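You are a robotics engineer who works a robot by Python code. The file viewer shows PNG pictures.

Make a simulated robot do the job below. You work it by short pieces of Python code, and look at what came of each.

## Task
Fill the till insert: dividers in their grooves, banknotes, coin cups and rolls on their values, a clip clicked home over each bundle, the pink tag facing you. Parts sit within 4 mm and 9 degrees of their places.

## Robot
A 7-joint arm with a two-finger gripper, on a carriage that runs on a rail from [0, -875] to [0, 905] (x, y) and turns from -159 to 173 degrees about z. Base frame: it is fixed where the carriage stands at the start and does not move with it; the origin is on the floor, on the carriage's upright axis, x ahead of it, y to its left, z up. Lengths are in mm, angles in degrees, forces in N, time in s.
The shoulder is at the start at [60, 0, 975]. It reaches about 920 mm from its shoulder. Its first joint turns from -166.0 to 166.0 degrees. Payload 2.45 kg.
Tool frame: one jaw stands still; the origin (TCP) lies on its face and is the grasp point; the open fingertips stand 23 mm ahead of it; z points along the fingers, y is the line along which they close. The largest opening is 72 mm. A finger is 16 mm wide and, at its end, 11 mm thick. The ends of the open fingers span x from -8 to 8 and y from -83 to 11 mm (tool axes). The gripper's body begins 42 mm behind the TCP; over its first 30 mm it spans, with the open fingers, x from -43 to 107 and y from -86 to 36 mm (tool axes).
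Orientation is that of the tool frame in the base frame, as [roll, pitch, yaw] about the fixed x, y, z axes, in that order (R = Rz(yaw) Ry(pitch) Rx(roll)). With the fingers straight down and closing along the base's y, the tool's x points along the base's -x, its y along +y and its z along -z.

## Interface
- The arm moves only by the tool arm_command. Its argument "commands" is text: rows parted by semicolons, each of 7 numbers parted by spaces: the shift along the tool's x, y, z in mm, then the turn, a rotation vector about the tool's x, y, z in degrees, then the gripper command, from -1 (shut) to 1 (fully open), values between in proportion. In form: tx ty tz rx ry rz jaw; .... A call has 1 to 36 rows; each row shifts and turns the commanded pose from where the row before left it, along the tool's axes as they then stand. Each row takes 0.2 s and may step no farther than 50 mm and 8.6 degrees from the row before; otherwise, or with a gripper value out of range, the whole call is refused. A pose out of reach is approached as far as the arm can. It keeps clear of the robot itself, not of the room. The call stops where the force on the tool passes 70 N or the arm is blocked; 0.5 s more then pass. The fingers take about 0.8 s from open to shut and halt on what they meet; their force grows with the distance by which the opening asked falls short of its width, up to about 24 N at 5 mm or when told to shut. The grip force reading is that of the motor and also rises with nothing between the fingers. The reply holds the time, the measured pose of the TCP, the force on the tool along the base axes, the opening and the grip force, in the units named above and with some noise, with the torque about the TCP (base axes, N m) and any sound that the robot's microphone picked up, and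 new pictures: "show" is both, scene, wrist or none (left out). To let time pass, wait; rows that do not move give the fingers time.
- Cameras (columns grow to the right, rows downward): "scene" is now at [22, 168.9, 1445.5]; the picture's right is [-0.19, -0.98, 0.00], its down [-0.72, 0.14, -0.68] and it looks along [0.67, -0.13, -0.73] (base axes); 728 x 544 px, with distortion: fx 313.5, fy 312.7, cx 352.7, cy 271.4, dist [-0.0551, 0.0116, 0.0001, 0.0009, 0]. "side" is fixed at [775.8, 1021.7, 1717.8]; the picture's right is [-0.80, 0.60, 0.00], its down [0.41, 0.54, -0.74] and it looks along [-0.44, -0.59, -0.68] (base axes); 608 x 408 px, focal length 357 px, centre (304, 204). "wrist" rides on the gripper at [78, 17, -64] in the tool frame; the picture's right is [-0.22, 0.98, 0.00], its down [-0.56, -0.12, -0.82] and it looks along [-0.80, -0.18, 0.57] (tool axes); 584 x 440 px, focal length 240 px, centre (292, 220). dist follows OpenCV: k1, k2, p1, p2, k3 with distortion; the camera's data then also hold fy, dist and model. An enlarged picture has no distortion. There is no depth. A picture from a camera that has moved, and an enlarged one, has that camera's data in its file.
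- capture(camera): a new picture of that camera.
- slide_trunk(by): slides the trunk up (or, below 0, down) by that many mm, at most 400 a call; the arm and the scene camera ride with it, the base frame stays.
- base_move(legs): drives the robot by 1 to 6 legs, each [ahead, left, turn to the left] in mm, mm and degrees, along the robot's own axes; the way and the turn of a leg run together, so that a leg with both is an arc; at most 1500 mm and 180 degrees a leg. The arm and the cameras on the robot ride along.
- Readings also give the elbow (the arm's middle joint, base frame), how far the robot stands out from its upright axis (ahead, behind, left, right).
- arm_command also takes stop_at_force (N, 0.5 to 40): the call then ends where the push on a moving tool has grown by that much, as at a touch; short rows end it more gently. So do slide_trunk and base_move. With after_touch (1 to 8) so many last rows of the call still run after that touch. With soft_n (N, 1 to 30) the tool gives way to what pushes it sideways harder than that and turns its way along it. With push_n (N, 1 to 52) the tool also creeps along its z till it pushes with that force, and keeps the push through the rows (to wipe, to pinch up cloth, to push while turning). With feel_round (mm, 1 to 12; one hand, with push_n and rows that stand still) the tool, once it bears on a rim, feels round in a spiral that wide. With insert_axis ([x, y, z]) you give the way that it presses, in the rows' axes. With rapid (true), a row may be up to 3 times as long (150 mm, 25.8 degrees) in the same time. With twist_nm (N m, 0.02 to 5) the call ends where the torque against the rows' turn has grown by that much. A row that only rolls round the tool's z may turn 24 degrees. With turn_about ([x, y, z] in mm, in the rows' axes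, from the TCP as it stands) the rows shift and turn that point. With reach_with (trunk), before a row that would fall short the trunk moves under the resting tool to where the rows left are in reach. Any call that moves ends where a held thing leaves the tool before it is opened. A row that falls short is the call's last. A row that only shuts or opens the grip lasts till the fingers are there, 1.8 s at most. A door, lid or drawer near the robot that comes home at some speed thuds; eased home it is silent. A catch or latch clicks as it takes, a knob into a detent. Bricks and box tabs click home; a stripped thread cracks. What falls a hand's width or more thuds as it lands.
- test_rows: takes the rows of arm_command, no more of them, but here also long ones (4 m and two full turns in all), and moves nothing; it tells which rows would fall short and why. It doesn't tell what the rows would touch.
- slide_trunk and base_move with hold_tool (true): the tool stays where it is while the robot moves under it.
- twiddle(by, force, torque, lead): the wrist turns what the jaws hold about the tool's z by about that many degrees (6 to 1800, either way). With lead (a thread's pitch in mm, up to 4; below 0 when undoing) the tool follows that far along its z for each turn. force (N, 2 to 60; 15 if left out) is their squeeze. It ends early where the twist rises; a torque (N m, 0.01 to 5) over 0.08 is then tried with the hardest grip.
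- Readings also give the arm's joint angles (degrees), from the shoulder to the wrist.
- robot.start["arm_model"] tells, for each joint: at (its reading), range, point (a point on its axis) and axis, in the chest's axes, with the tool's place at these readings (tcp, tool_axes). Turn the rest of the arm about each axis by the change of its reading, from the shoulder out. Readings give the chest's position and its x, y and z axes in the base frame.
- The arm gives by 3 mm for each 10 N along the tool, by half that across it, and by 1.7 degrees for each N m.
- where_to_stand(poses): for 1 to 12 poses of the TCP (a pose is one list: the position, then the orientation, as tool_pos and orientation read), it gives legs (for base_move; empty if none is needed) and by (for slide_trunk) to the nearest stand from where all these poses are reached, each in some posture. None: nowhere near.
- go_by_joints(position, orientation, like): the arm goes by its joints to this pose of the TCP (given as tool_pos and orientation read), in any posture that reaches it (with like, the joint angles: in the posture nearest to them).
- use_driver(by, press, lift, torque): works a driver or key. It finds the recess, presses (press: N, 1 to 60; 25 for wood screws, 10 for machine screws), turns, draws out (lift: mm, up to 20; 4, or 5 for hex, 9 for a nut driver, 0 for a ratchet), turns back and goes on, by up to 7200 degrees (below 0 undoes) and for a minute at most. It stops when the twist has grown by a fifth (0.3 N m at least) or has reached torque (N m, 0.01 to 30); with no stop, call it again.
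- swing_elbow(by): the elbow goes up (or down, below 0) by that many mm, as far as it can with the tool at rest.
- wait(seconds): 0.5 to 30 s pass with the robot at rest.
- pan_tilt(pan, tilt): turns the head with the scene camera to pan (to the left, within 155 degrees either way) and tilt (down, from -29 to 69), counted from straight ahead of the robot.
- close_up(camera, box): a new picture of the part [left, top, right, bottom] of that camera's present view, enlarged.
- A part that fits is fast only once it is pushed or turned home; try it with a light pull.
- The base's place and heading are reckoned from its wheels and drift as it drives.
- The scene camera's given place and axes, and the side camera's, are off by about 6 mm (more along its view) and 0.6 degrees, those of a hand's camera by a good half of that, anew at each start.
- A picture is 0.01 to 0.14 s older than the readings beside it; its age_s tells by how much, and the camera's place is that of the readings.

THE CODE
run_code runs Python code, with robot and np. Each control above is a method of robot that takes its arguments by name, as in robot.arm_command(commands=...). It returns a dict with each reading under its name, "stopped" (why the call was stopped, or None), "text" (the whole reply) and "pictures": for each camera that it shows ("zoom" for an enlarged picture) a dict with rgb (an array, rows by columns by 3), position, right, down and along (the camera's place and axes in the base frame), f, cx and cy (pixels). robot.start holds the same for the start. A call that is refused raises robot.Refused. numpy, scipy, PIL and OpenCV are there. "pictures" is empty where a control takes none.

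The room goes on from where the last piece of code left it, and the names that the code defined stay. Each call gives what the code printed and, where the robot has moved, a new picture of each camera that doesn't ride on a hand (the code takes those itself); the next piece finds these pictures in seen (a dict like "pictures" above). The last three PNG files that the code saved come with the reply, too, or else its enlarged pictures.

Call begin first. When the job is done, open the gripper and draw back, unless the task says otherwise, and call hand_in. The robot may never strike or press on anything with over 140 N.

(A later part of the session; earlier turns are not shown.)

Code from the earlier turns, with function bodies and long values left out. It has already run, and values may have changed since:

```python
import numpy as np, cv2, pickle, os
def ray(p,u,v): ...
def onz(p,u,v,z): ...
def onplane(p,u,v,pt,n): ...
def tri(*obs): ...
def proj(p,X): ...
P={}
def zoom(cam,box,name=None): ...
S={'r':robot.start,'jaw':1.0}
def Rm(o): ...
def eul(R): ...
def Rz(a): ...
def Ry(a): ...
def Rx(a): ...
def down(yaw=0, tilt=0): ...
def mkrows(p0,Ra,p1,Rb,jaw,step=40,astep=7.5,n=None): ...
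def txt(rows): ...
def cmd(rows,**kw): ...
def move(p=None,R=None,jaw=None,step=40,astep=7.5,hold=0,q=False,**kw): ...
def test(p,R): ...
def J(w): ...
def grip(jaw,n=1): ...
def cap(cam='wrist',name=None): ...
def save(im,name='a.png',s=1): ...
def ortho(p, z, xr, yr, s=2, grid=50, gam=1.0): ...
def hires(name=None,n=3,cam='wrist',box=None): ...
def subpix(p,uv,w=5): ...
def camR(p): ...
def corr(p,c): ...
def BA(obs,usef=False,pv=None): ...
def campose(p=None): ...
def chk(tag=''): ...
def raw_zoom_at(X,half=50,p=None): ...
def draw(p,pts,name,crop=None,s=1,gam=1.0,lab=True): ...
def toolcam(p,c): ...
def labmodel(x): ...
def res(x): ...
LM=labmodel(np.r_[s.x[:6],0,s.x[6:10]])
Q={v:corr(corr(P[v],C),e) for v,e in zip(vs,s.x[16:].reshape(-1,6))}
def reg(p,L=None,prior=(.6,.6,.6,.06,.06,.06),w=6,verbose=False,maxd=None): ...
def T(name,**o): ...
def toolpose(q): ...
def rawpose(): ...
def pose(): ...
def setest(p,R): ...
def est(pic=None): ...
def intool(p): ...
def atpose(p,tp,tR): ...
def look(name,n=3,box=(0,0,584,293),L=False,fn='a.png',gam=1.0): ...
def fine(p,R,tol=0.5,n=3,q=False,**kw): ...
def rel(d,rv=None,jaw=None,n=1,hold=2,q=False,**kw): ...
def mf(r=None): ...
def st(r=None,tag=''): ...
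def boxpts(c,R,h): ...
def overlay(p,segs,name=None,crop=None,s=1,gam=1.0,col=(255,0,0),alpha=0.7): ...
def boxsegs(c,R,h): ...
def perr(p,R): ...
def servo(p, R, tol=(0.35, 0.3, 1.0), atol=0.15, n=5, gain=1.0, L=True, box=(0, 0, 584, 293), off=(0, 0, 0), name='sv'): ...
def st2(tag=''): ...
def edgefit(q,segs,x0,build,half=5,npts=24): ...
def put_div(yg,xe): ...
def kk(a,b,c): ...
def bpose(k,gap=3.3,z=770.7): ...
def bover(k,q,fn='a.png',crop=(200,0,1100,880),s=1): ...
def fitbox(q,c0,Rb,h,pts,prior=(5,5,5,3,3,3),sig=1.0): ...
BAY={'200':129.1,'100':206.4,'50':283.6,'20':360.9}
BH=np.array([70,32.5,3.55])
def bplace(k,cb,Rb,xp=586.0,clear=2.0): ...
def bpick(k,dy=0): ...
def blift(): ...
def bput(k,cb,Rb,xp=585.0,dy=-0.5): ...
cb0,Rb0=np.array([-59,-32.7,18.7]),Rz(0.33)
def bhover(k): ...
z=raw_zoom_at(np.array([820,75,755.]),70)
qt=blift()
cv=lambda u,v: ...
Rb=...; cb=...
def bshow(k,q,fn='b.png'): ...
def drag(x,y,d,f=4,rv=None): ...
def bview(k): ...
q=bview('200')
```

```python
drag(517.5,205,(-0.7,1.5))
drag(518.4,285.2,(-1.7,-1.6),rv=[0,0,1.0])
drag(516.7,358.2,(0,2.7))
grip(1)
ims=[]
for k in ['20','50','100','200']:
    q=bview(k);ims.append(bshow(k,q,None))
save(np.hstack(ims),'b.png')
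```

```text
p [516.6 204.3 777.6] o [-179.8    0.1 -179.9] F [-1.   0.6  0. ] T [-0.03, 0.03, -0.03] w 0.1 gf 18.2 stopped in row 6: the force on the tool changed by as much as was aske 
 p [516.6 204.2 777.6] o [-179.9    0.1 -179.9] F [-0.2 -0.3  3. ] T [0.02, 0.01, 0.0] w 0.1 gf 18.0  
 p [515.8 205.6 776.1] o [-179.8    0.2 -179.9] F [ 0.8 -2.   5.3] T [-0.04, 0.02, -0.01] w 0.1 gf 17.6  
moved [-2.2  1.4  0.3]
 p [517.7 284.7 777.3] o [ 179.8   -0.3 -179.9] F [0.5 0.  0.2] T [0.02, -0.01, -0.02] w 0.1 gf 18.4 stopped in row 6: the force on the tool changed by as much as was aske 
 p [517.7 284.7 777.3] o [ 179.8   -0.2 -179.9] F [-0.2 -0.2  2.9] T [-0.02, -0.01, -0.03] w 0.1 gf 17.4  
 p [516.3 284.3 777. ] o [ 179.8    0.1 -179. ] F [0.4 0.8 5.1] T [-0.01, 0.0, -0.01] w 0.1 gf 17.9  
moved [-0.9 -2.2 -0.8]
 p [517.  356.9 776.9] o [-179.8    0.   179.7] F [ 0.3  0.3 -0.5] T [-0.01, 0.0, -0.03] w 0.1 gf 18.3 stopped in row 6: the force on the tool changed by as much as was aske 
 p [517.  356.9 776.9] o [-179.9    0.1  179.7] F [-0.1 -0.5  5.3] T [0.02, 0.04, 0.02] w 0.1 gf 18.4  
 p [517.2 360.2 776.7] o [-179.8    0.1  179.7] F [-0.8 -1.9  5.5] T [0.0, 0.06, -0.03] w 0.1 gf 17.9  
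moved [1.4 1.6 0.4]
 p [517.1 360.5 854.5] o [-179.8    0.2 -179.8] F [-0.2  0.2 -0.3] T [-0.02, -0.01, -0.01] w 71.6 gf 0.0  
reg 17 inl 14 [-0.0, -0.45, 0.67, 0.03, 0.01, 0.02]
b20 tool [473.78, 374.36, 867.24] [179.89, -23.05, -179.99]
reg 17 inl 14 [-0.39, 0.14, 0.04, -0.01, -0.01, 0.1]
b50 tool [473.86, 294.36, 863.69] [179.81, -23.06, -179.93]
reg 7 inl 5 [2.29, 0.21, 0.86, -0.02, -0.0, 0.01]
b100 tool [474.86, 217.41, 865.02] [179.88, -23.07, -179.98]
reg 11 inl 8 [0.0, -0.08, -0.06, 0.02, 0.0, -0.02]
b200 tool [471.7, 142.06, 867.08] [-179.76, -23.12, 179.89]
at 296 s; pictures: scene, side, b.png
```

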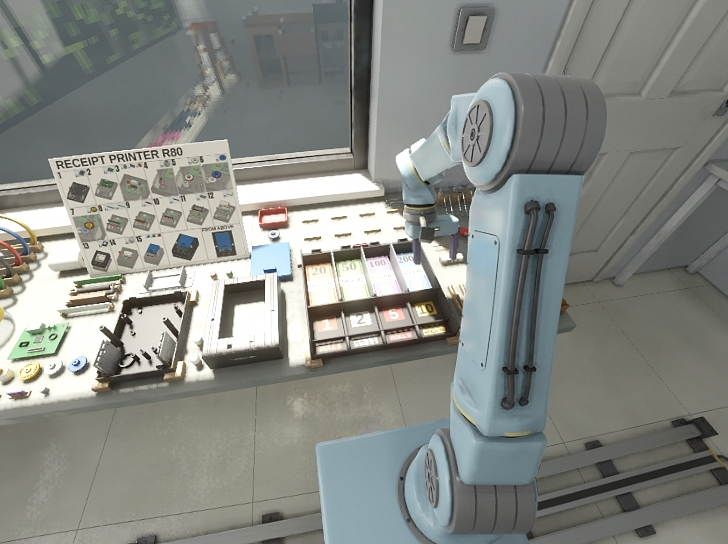

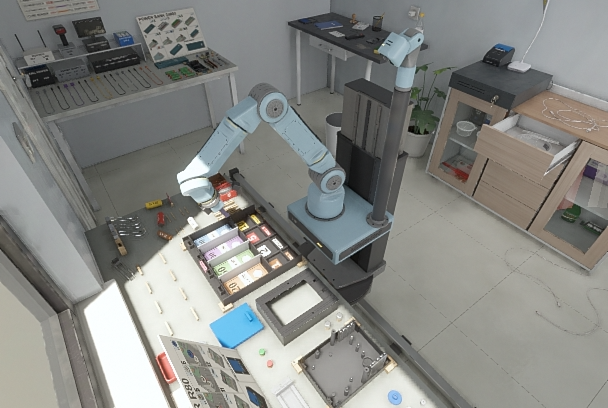

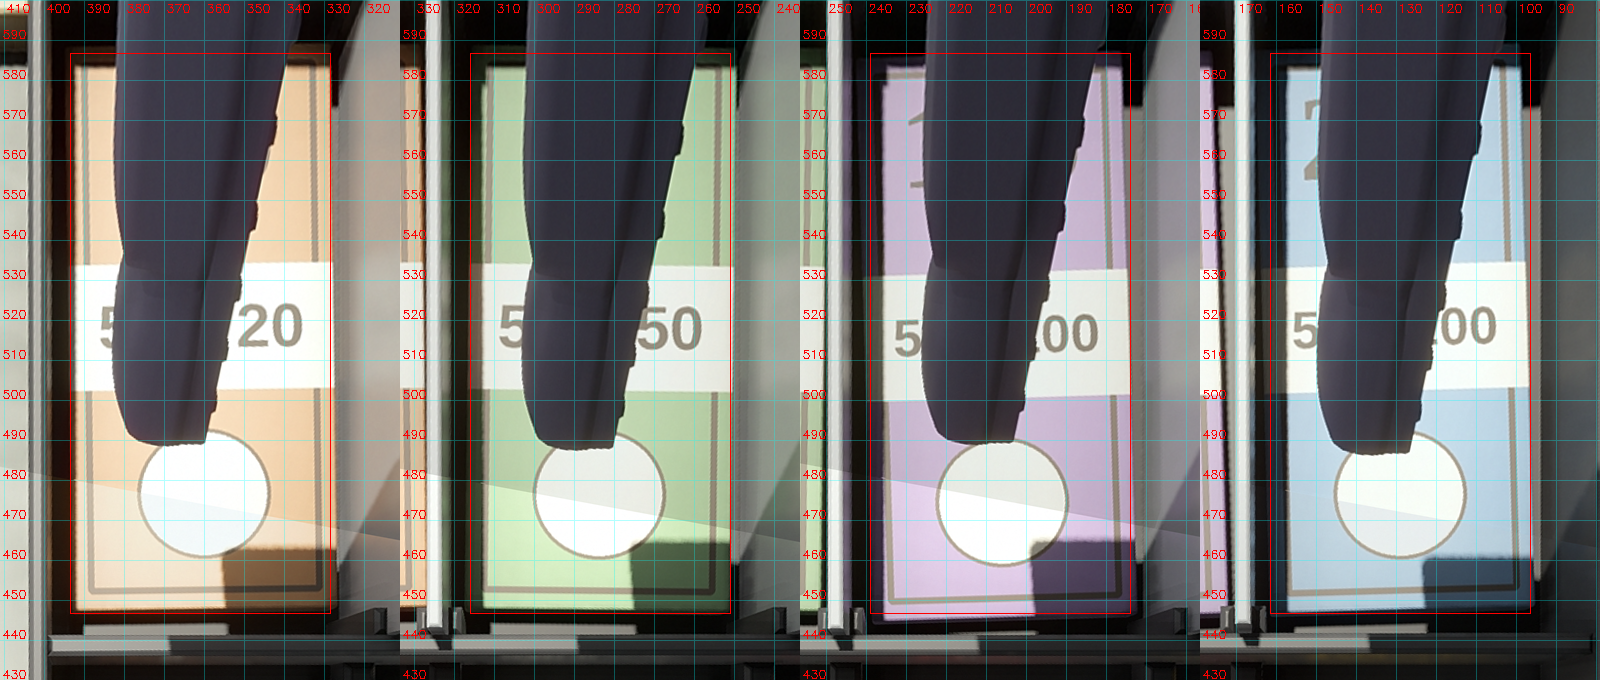

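```python
move([370,300,860],down(0,30),hold=2);print(S['r']['joint angles'])
q=look('f0',L=True,fn='a.png')
move([400,190,870],down(45,15),q=True)
move([375,170,850],down(90,15),hold=2);print(S['r']['joint angles'])
q=look('f1',L=True,fn='b.png')
```

```text
p [370.5 303.5 859.1] o [-179.5  -29.8  179.8] F [-0.6  0.7 -0.2] T [0.02, -0.02, 0.04] w 71.6 gf 0.0  
[-3.2, 21.0, 13.6, 119.6, -19.7, 81.3, -8.1]
reg 16 inl 11 [0.25, -1.07, 0.08, 0.0, 0.01, 0.0]
f0 tool [370.31, 302.58, 858.68] [-179.66, -29.86, 179.83]
 p [376.2 170.9 851.6] o [179.8 -15.1 -90. ] F [ 0.2 -0.3 -0.1] T [0.0, -0.01, -0.02] w 71.6 gf 0.1  
[11.9, 9.1, 16.9, 136.1, -40.3, 46.8, -74.9]
reg 13 inl 10 [1.09, 0.07, 0.69, 0.01, 0.01, -0.04]
f1 tool [374.57, 172.26, 850.83] [179.78, -15.16, -89.95]
at 301 s; pictures: scene, side, a.png, b.png
```

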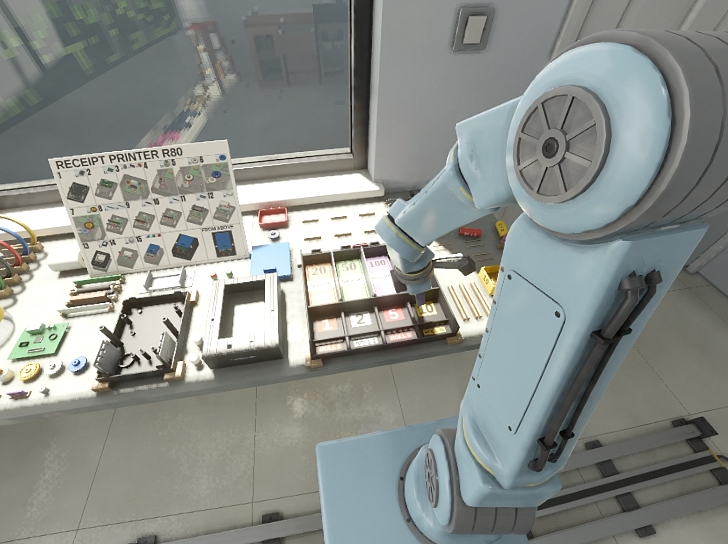

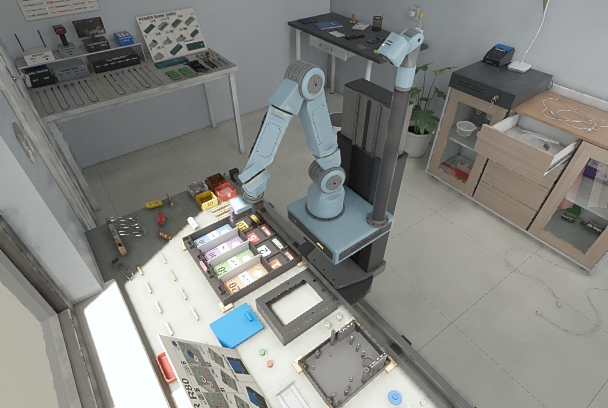

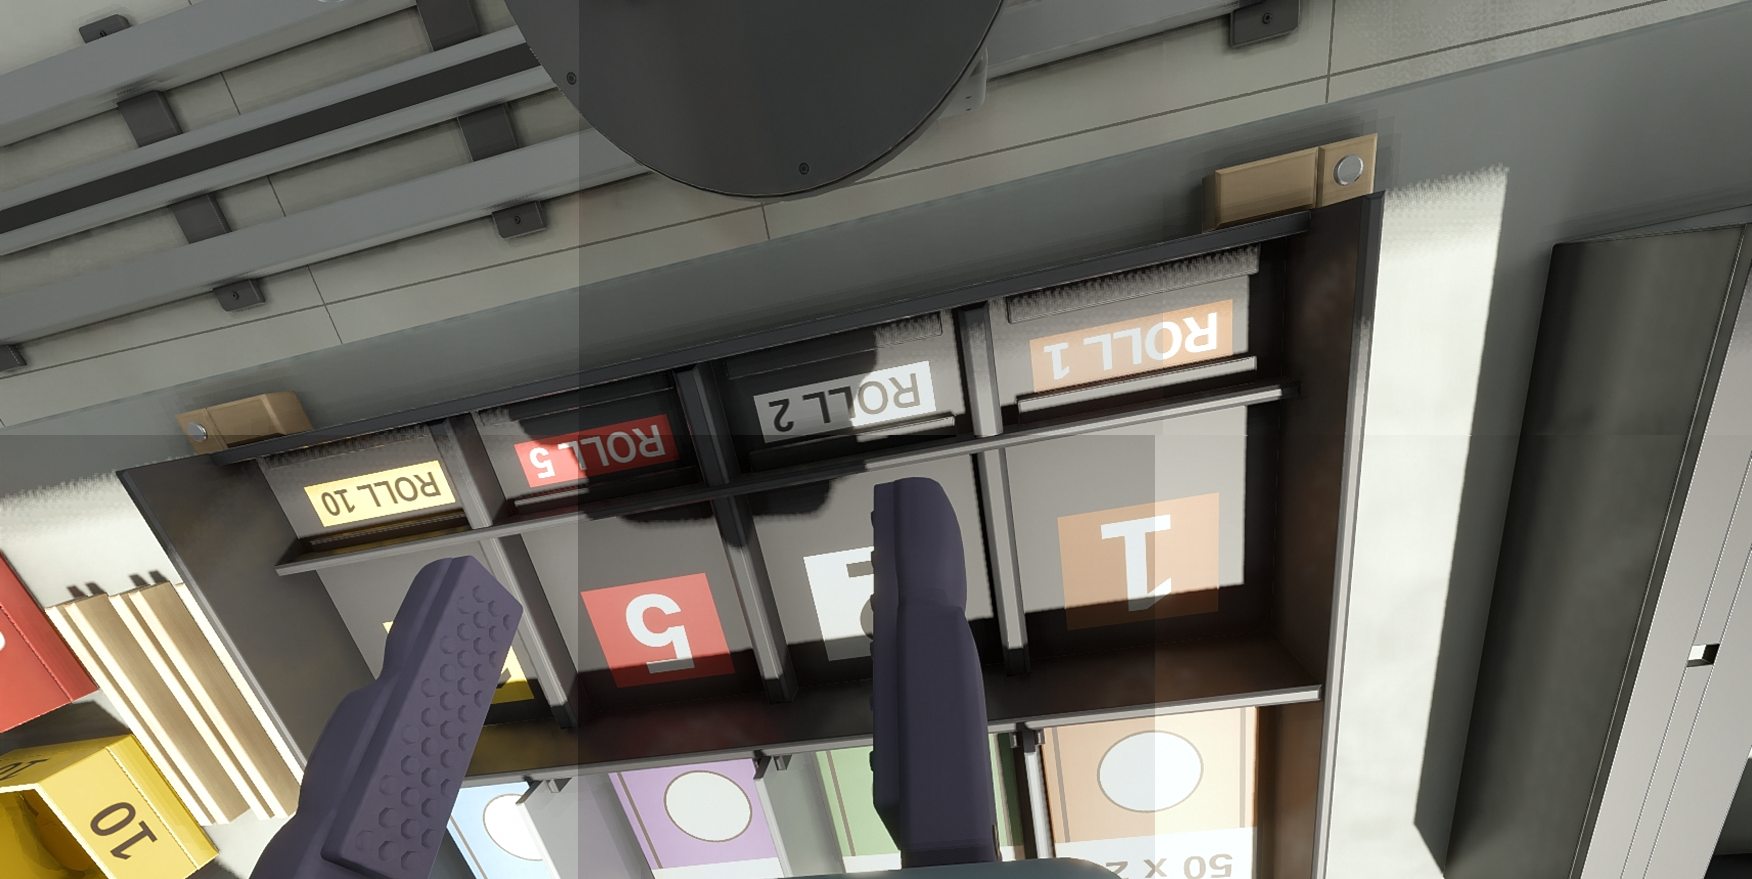

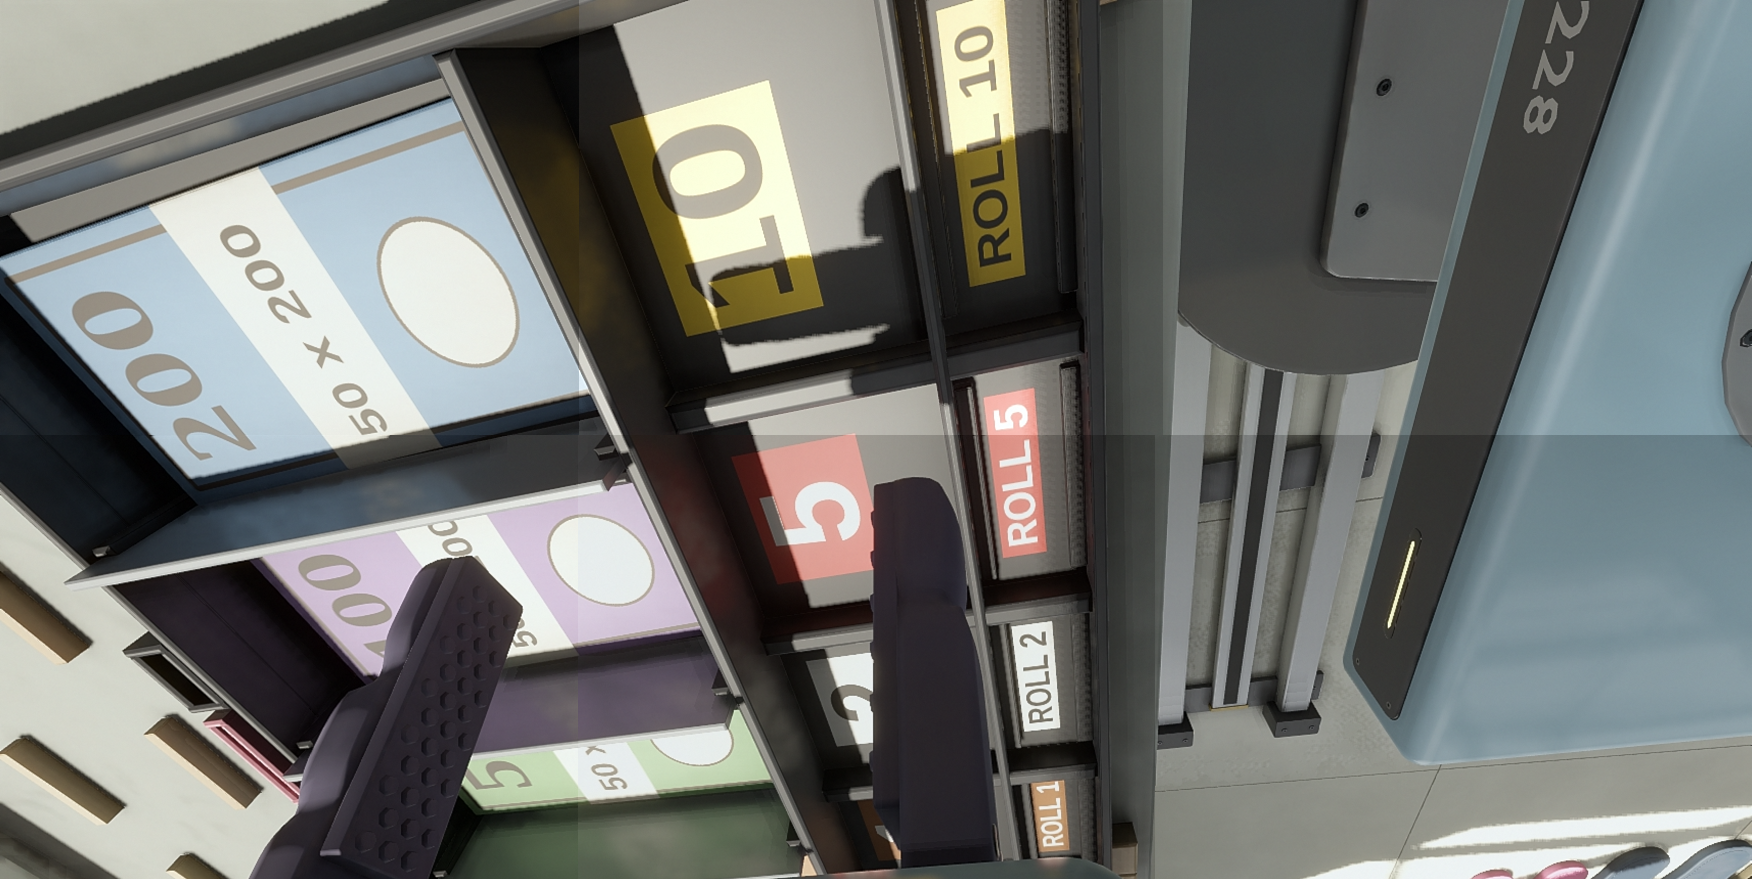

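```python
T('low wall end L',f0=(1281,393),c1=(1594,389));T('low wall end R',f0=(279,570),c4=(512,708),c3=(100,35))
T('front wall end L',f0=(1308,222),c1=(1685,283));
T('rib 1/2 far top',f0=(1017,671),c3=(1130,128),c1=(1220,440));T('rib 5/10 far top',f1=(671,418),c3=(564,267),c0=(960,255))
T('rail far L end',f0=(1255,362),c1=(1588,349))
a=ortho(Q['f0'],745.2,(315,440),(80,410),5,10,0.7);b=ortho(Q['f1'],745.2,(315,440),(80,410),5,10,0.7)
save(np.vstack([a,b]),'a.png')
a=ortho(Q['f0'],760,(315,440),(80,410),5,10,0.7);b=ortho(Q['f1'],760,(315,440),(80,410),5,10,0.7)
save(np.vstack([a,b]),'b.png')
```

```text
low wall end L [363.5 393.3 760.1] err [0.5 0.5]
low wall end R [363.8  90.2 756.6] err [0.6 0.5 0.2]
front wall end L [327.  407.7 732.1] err [0.3 0.3]
rib 1/2 far top [433.3 322.1 755. ] err [0.3 0.4 0.1]
rib 5/10 far top [433.5 167.3 755.1] err [0.8 0.4 0.5]
rail far L end [356.2 390.4 749. ] err [0.2 0.2]
at 301 s; pictures: a.png, b.png
```

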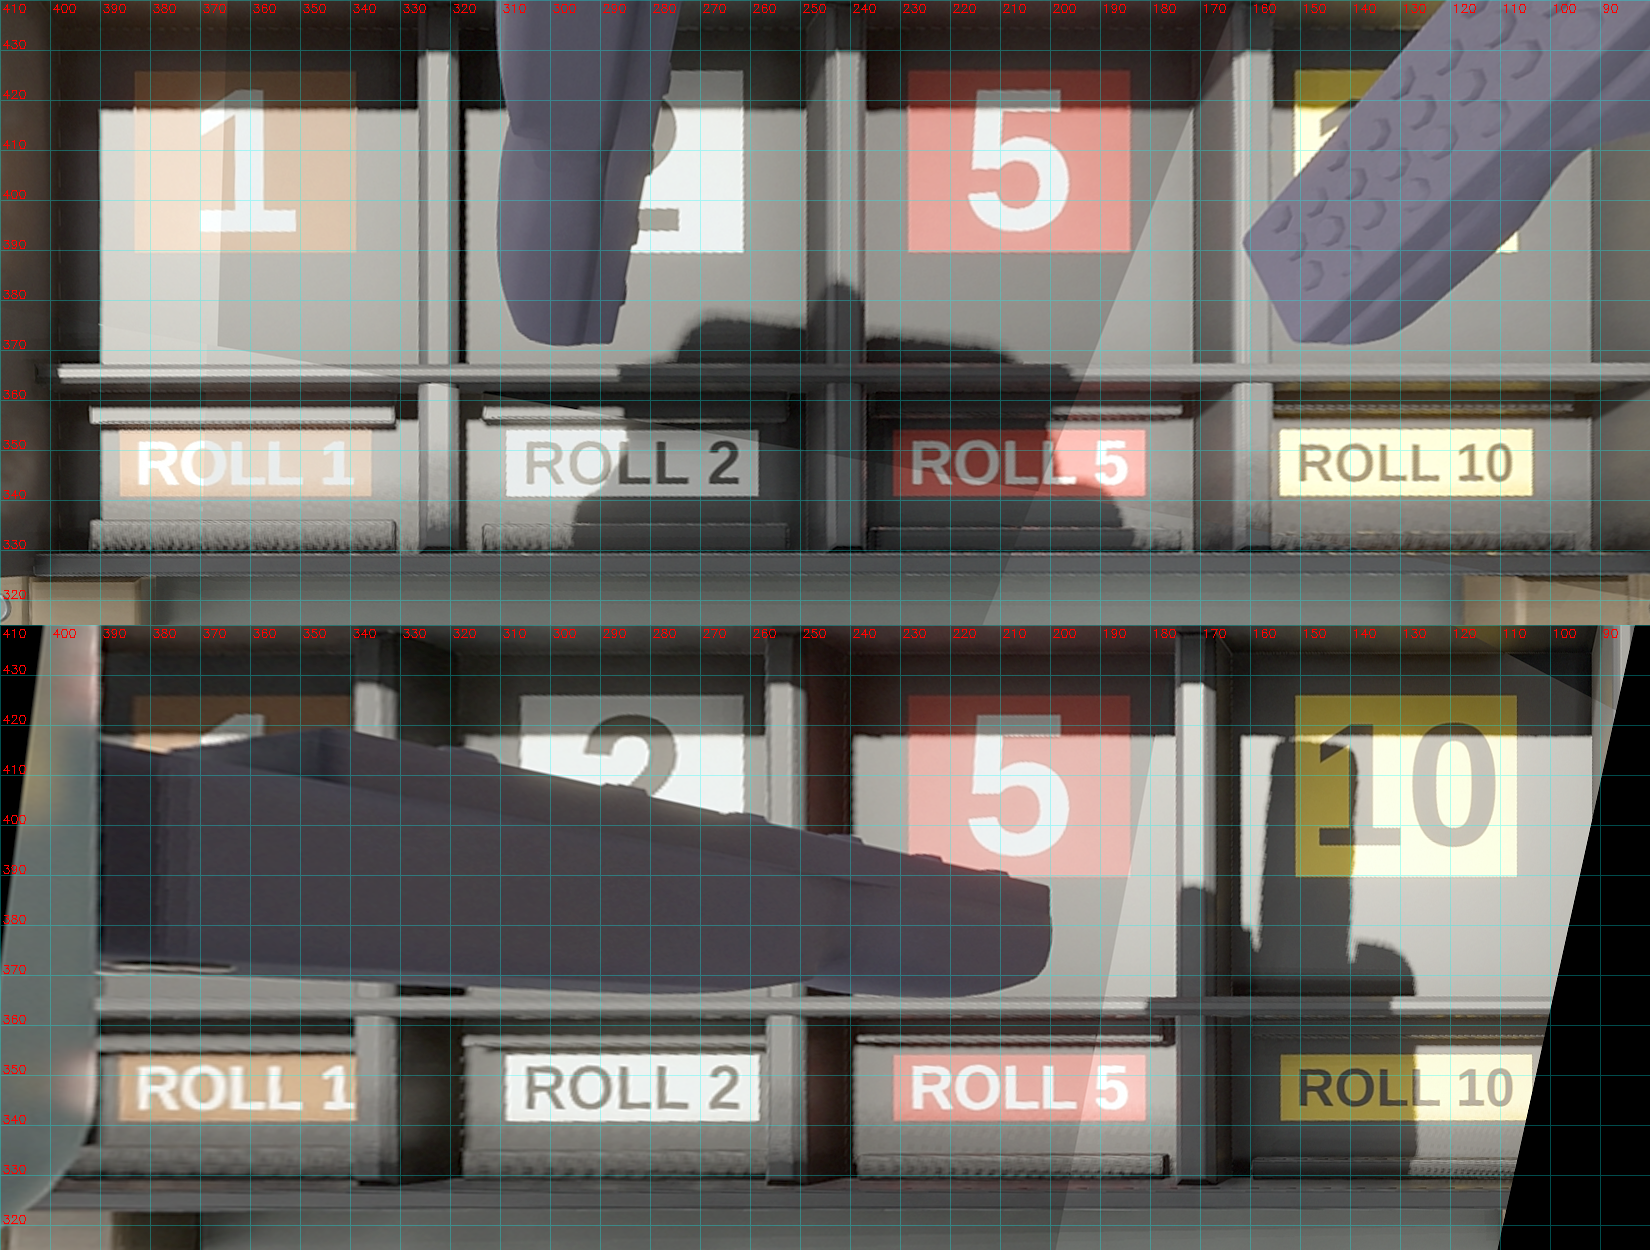

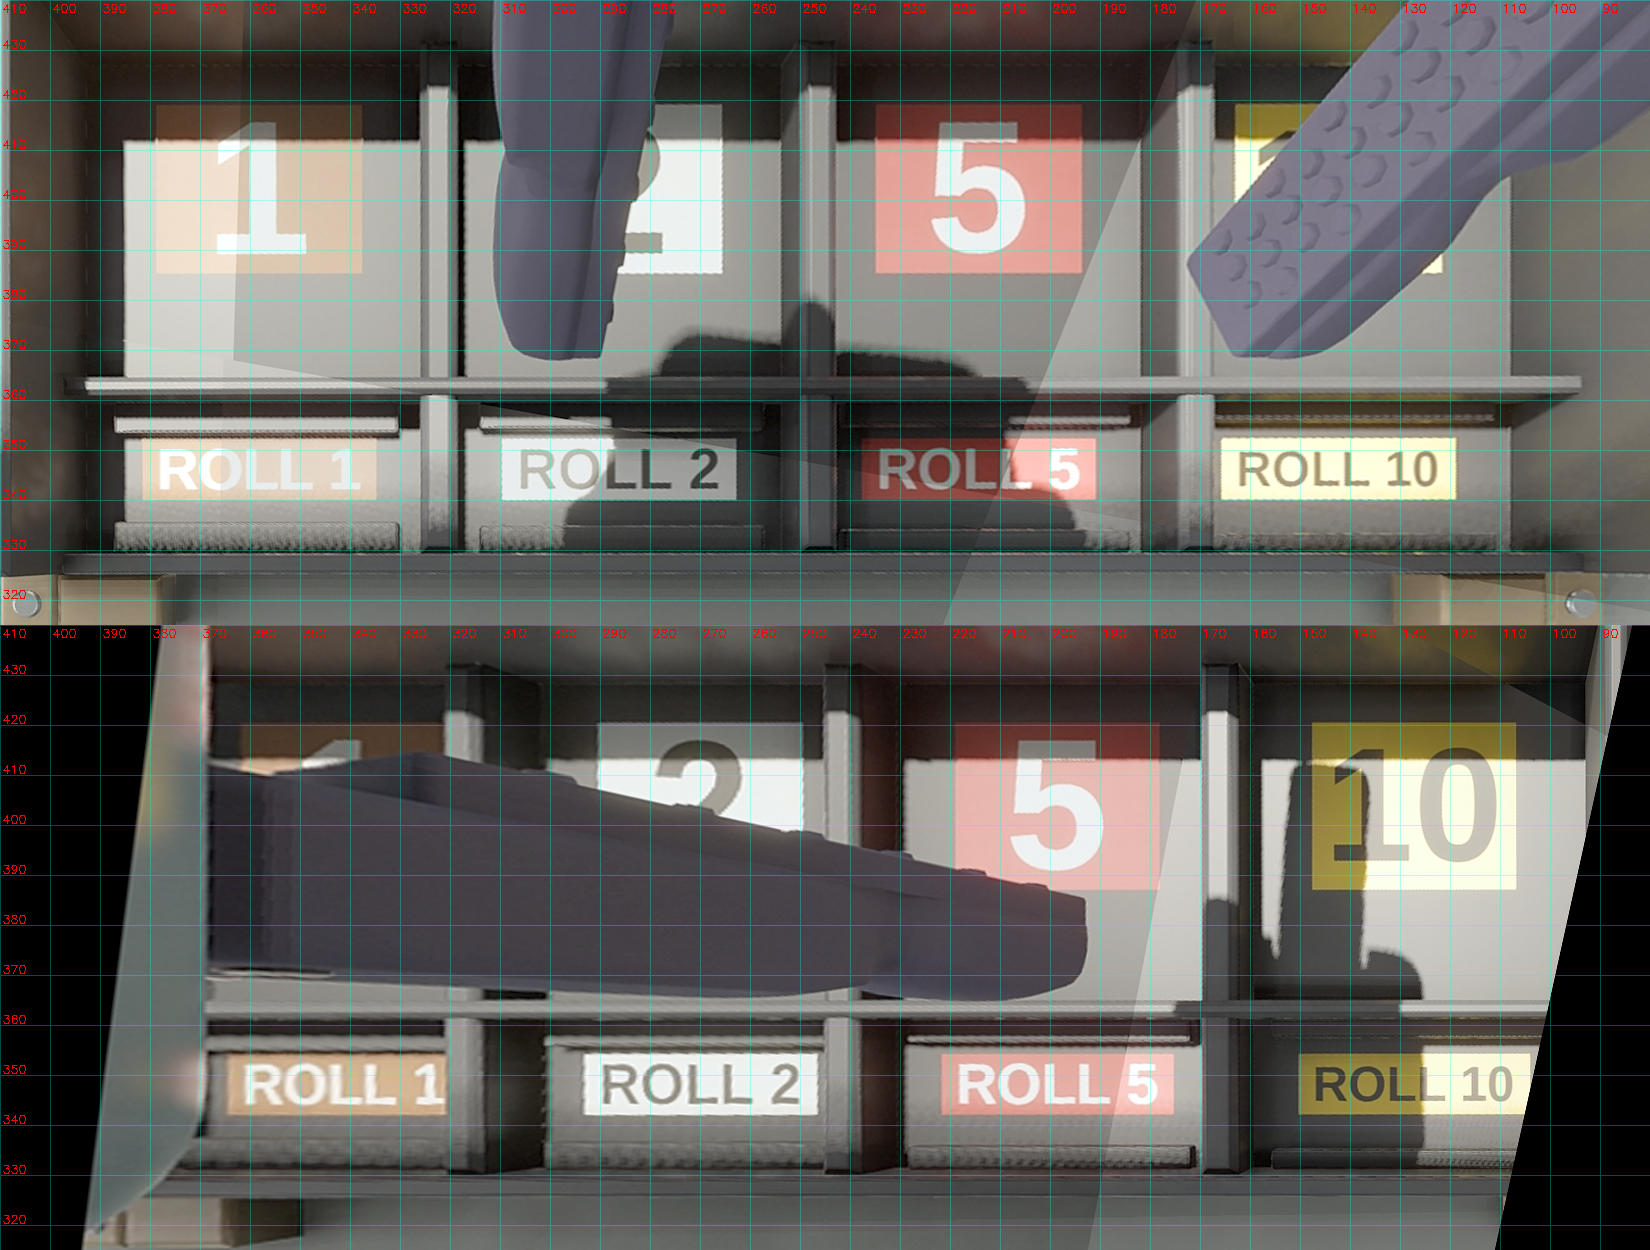

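```python
YC={'10':128.9,'5':206.3,'2':283.7,'1':361.1}
for k in YC: print(k,(LM[k+'nr']+LM[k+'fl'])/2)
for k,y in YC.items():
    for s,x in (('n',340.9),('f',354.0)):
        for t,d in (('r',-25.2),('l',25.2)): LM['R'+k+s+t]=np.array([x,y+d,745.2])
for v in ['f0','f1']: 
    e=[subpix(P[v],proj(Q[v],LM[k]))-proj(Q[v],LM[k]) for k in LM if k[0]=='R' and 10<proj(Q[v],LM[k])[1]<870];print(np.round(e,1).tolist())
move([380,0,880],down(90,15),q=True)
move([385,-150,860],down(90,15),hold=2);print(S['r']['joint angles'])
q=look('u0',fn='a.png')
a=ortho(q,773,(330,500),(-200,-30),5,10,0.7);b=ortho(Q['d1'],773,(330,500),(-200,-30),5,10,0.7)
save(np.hstack([a,b]),'b.png')
```

```text
10 [407.9 128.9 745.2]
5 [407.8 206.3 745.2]
2 [407.7 283.6 745.2]
1 [407.7 361.  745.2]
[[0.1, 0.6], [-0.1, 0.1], [0.6, 1.0], [0.1, 0.9], [0.3, 0.3], [-0.3, 0.4], [0.0, 0.0], [-1.0, -0.5], [-0.3, 0.1], [-0.5, 0.2], [0.2, 0.4], [0.0, 0.0], [0.1, -0.2], [-1.1, -0.1], [0.0, 0.0], [0.0, 0.0]]
[[-0.4, -0.7], [-1.1, 0.6], [-0.5, -0.6], [-0.4, 0.0], [-0.1, -0.8], [0.0, 0.0], [-0.0, -0.0], [-0.4, -0.7], [-0.1, -0.3], [-1.6, -1.3], [-1.3, -0.9], [0.0, 0.0], [-0.0, -0.0], [-0.0, 0.0], [-0.8, -2.1]]
 p [ 387.3 -147.9  858.1] o [-179.7  -15.   -90.2] F [ 0.1 -0.8 -0.2] T [-0.01, 0.01, -0.02] w 71.6 gf 0.0  
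[47.1, 22.1, 5.6, 112.9, -33.3, 42.7, -125.8]
u0 tool [387.13, -148.02, 858.32] [-179.83, -15.16, -90.21]
at 304 s; pictures: scene, side, a.png, b.png
```

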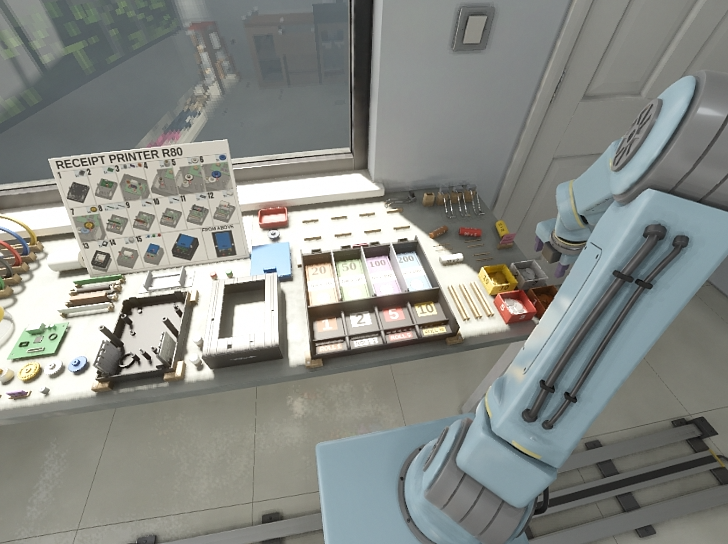

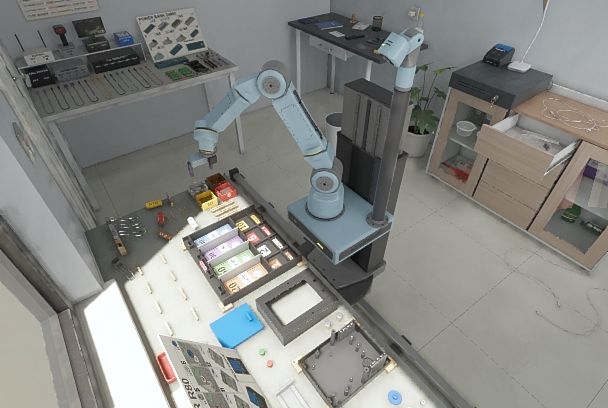

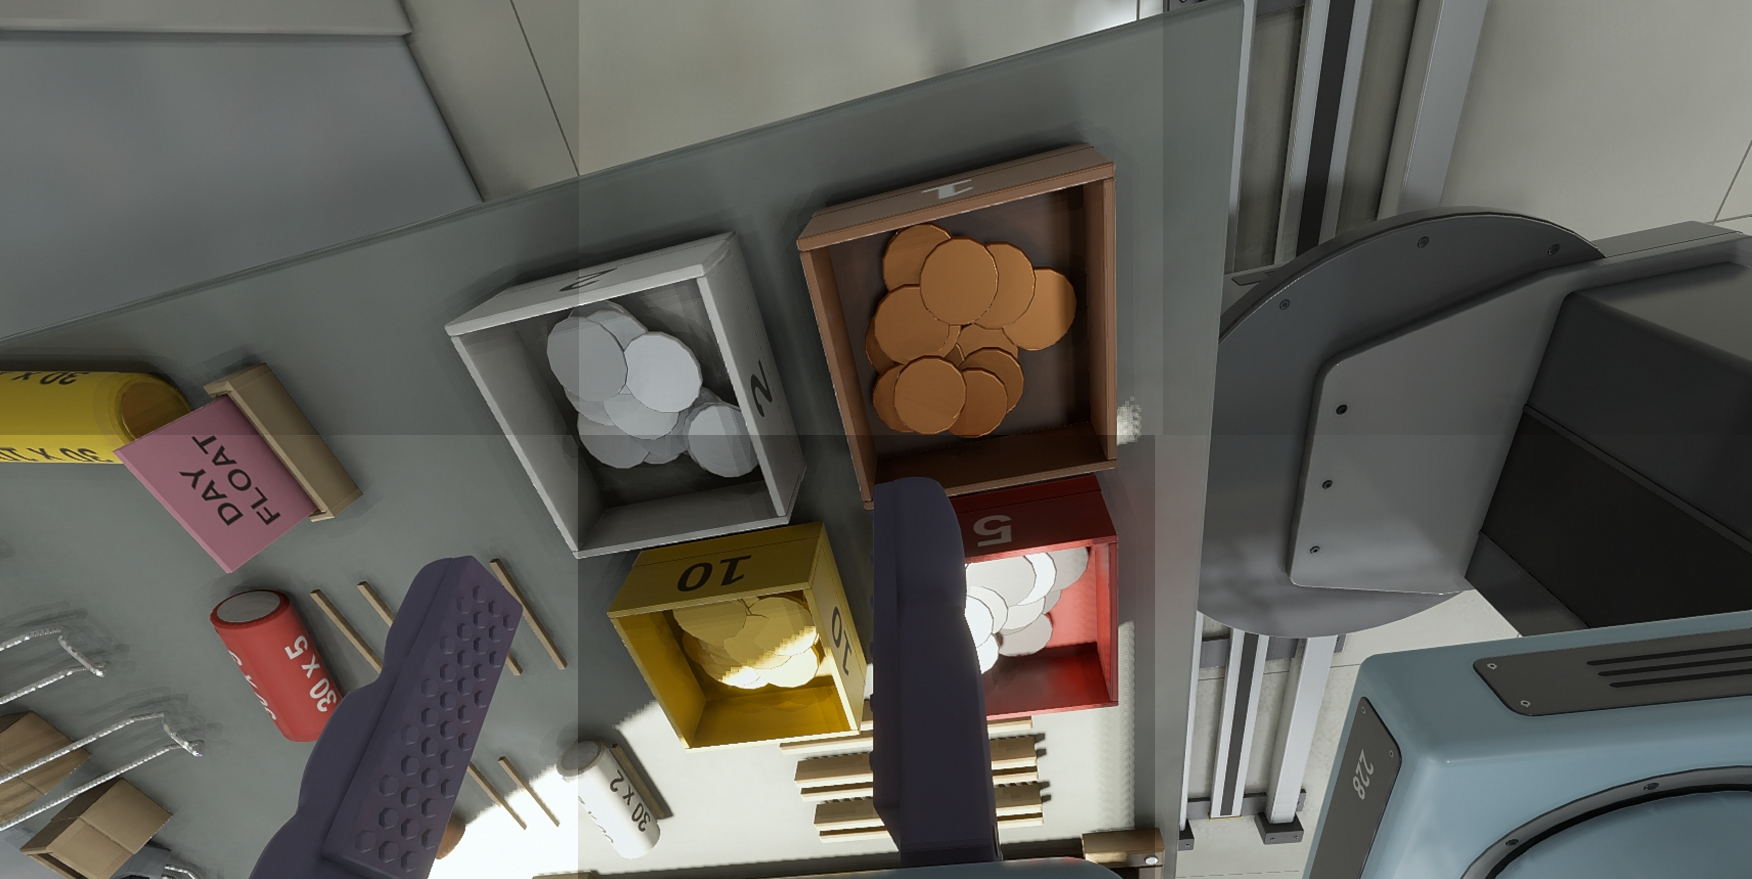

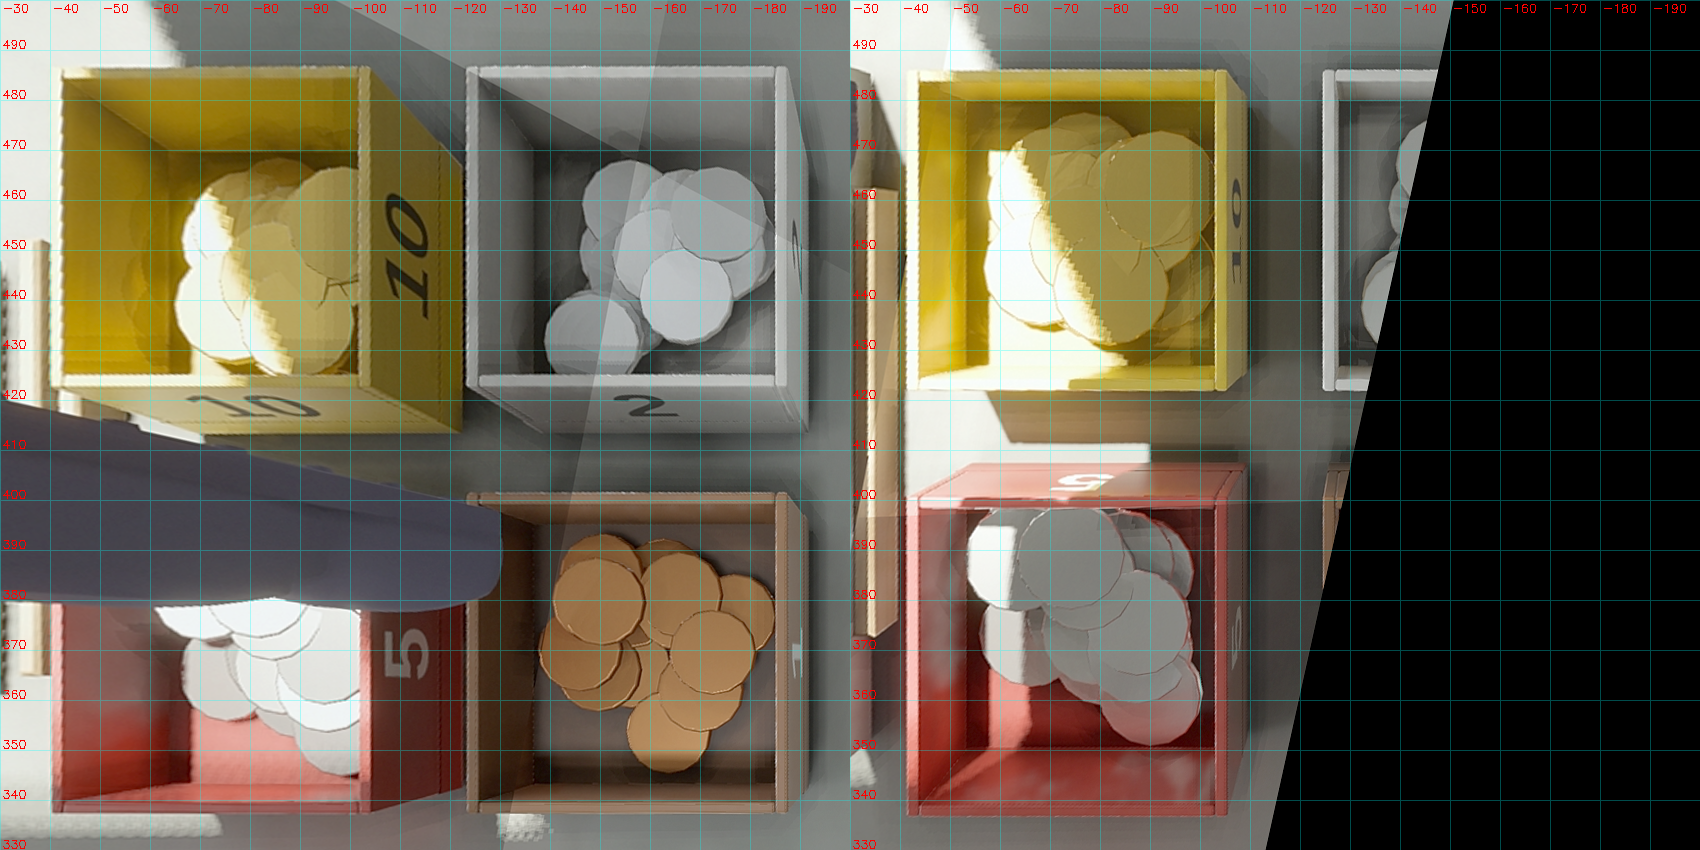

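```python
CP={'10':(454.3,-72.8),'2':(454.5,-155.7),'5':(369.3,-72.8),'1':(369.5,-155.6)}
CH=np.array([32,32,17.5]);R9=down(90,0)
def cover(k,q,fn='a.png'):
    x,y=CP[k];overlay(q,boxsegs([x,y,755.5],np.eye(3),CH),fn,[300,100,1150,800],1,0.8)
def chover(k):
    x,y=CP[k]
    move([x-35.5,y,850],R9,jaw=J(10),q=True)
    fine([x-35.5,y,806],R9,tol=0.8)
    q=look('sv',fn=None,box=(0,0,389,293));cover(k,q);return q
q=chover('1');print(S['r']['joint angles'])
```

```text
fine 3 err [-0.7 -0.  -0.5] [0.4, -0.28, -0.32] F [0.1, -0.3, 0.0] w 10.1
sv tool [333.25, -155.62, 805.5] [-179.72, 0.4, -90.32]
[62.0, 27.4, 12.1, 114.7, -19.8, 45.0, -146.1]
at 308 s; pictures: scene, side, a.png
```

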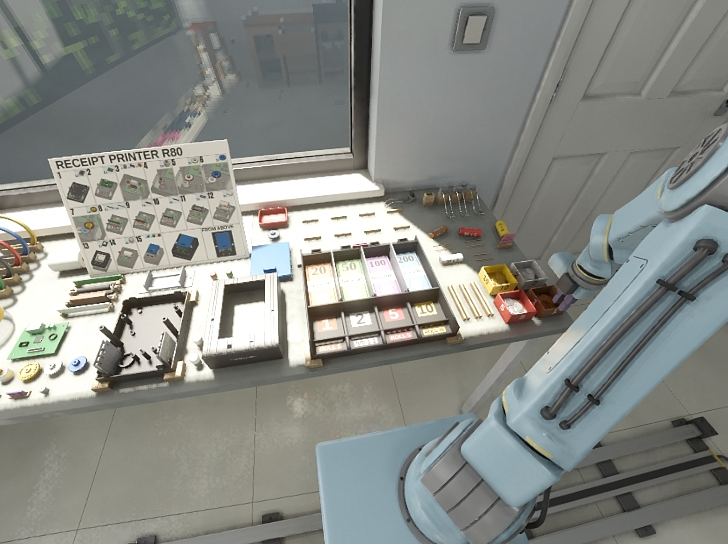

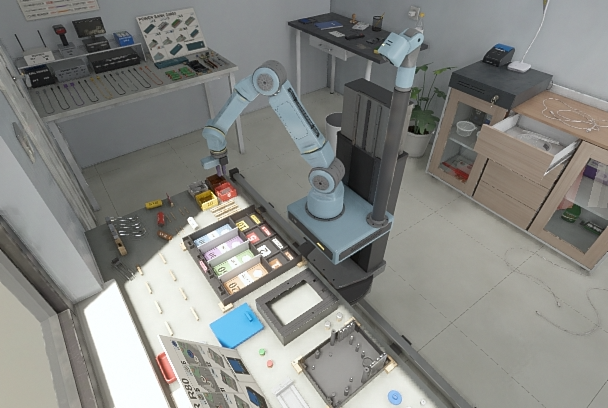

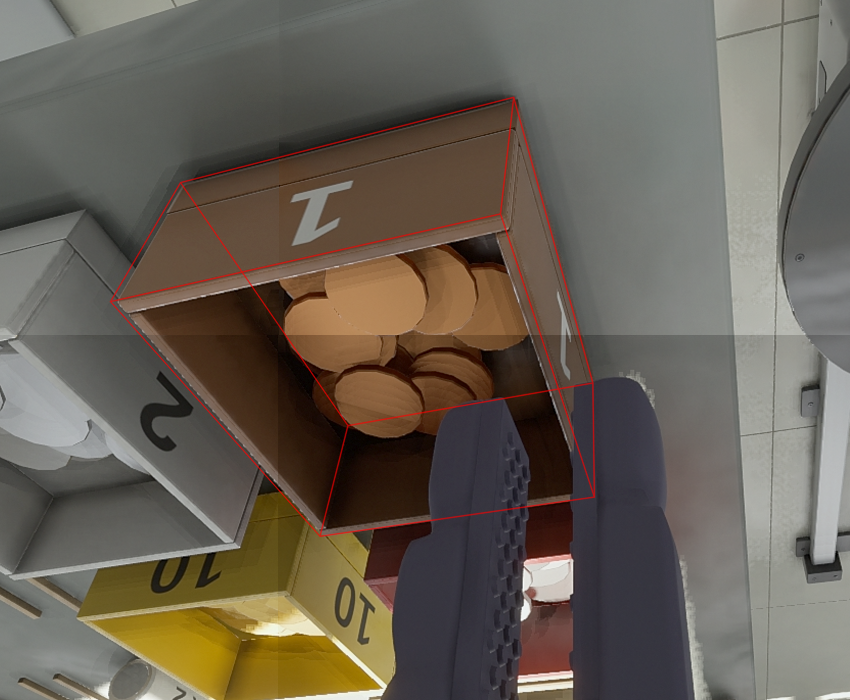

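```python
def cpick(k,dx=0):
    x,y=CP[k];x=x+dx
    r=move([x-35.5,y,784.5],R9,step=4,hold=2,stop_at_force=3);assert not r['stopped']
    est()
    move([x-32.3,y,784.5],R9,step=2,hold=2,stop_at_force=4,q=True)
    grip(-1);grip(-1,2);g=est()[0];print(g)
    rel([0,0,10],n=5,hold=3)
    q=look('sv',fn=None,box=(0,0,389,293));qt=intool(P['sv'])
    overlay(qt,boxsegs([0,-32,g[2]-755.5],np.eye(3),CH),'a.png',[300,150,1000,800],1.2,0.8)
    return qt
qt=cpick('1',-0.5)
```

```text
p [ 333.4 -156.2  787. ] o [-179.7   -0.1  -89.8] F [-0.1 -0.1 -0.2] T [-0.01, 0.0, 0.05] w 10.1 gf 0.1  
 p [ 337.5 -154.5  785.4] o [179.9   0.  -90. ] F [ 0.1 -0.2  0.1] T [0.02, -0.03, 0.03] w 2.5 gf 20.8  
 p [ 337.4 -154.5  785.4] o [179.9   0.  -90. ] F [ 0.5 -0.1  0. ] T [0.0, -0.01, 0.03] w 2.5 gf 20.8  
[ 336.9 -155.1  784.7]
 p [ 337.8 -155.3  794.3] o [179.8   0.  -90. ] F [-0.5  0.2 -1. ] T [-0.03, 0.02, 0.0] w 2.5 gf 20.4  
sv tool [336.84, -154.99, 794.27] [179.6, -0.03, -89.82]
at 314 s; pictures: scene, side, a.png
```

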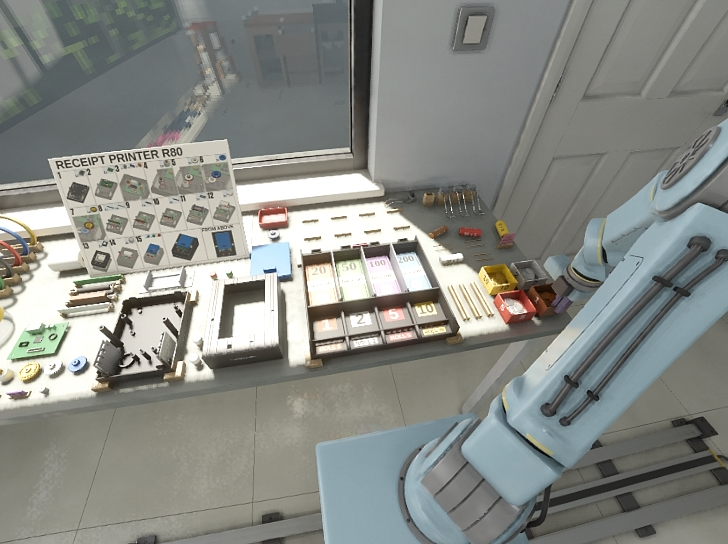

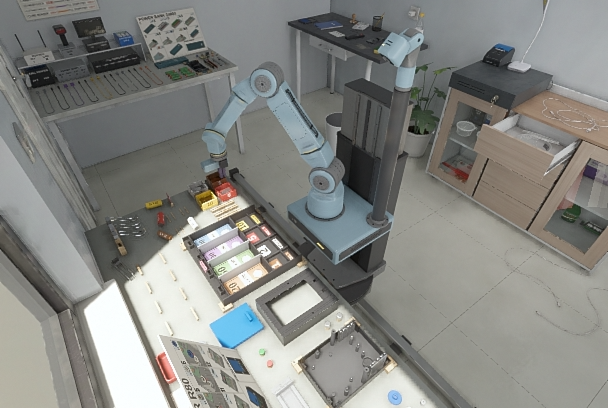

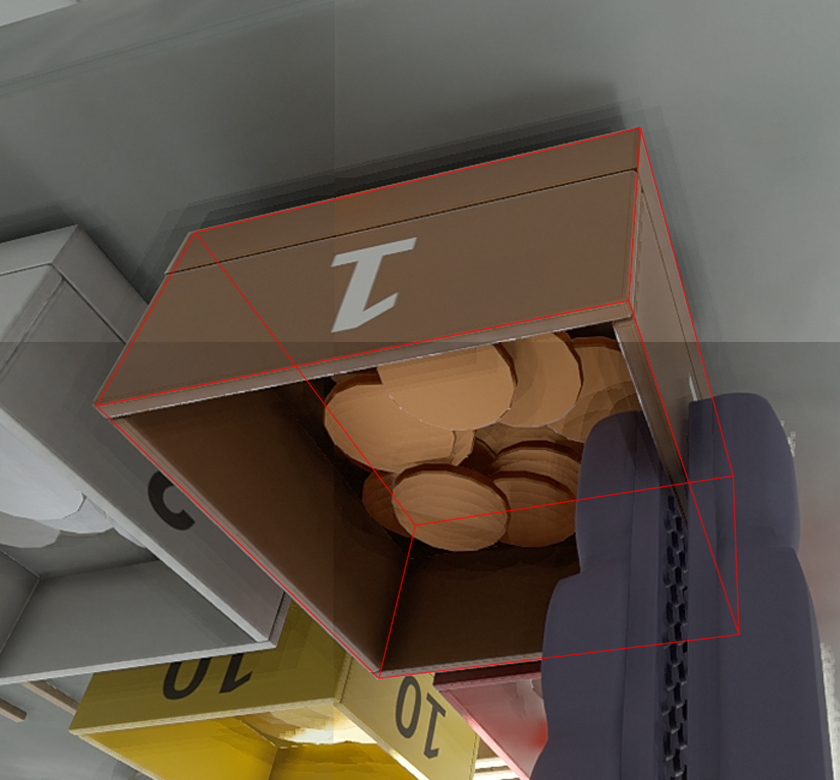

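```python
def cput(k,zoff=46.7,dx=0,dy=0):
    p=np.array([367.7+dx,YC[k]+dy,745.2+zoff])
    p0,Ra=pose()
    move([p0[0],p0[1],850],R9,step=12,q=True)
    r=move([p[0],p[1],850],R9,step=20,hold=2,q=True);assert not r['stopped']
    print(S['r']['joint angles'])
    look('sv',L=True,fn=None)
    r=move(p+[0,0,42],R9,step=8,hold=2,q=True,stop_at_force=3);assert not r['stopped']
    look('sv',L=True,fn='a.png');e=perr(p,R9);print(e)
    assert np.abs(e[0][:2]).max()<3
    return p
def cdown(p):
    r=move(p+[0,0,18],R9,step=5,hold=2,stop_at_force=3);assert not r['stopped']
    look('sv',L=True,fn=None);print(perr(p,R9))
    r=move(p+[0,0,-3],R9,step=3,hold=2,stop_at_force=3)
    look('sv',L=True,fn=None);e=perr(p,R9);print(e)
    return abs(e[0][2])<2.5
p=cput('1',dy=0.2)
```

```text
[2.4, 13.4, 34.5, 130.5, -23.9, 45.3, -60.7]
reg: too few ['50nl', 'R1fl']
sv tool [367.07, 362.15, 850.88] [-179.97, 0.05, -90.02]
reg 3 inl 1 [-0.37, -0.2, -2.69, 0.01, -0.01, 0.01]
sv tool [366.34, 361.25, 833.17] [179.9, -0.15, -89.97]
(array([-1.4, -0.1, 41.3]), array([-0.1,  0.1,  0. ]))
at 322 s; pictures: scene, side, a.png
```

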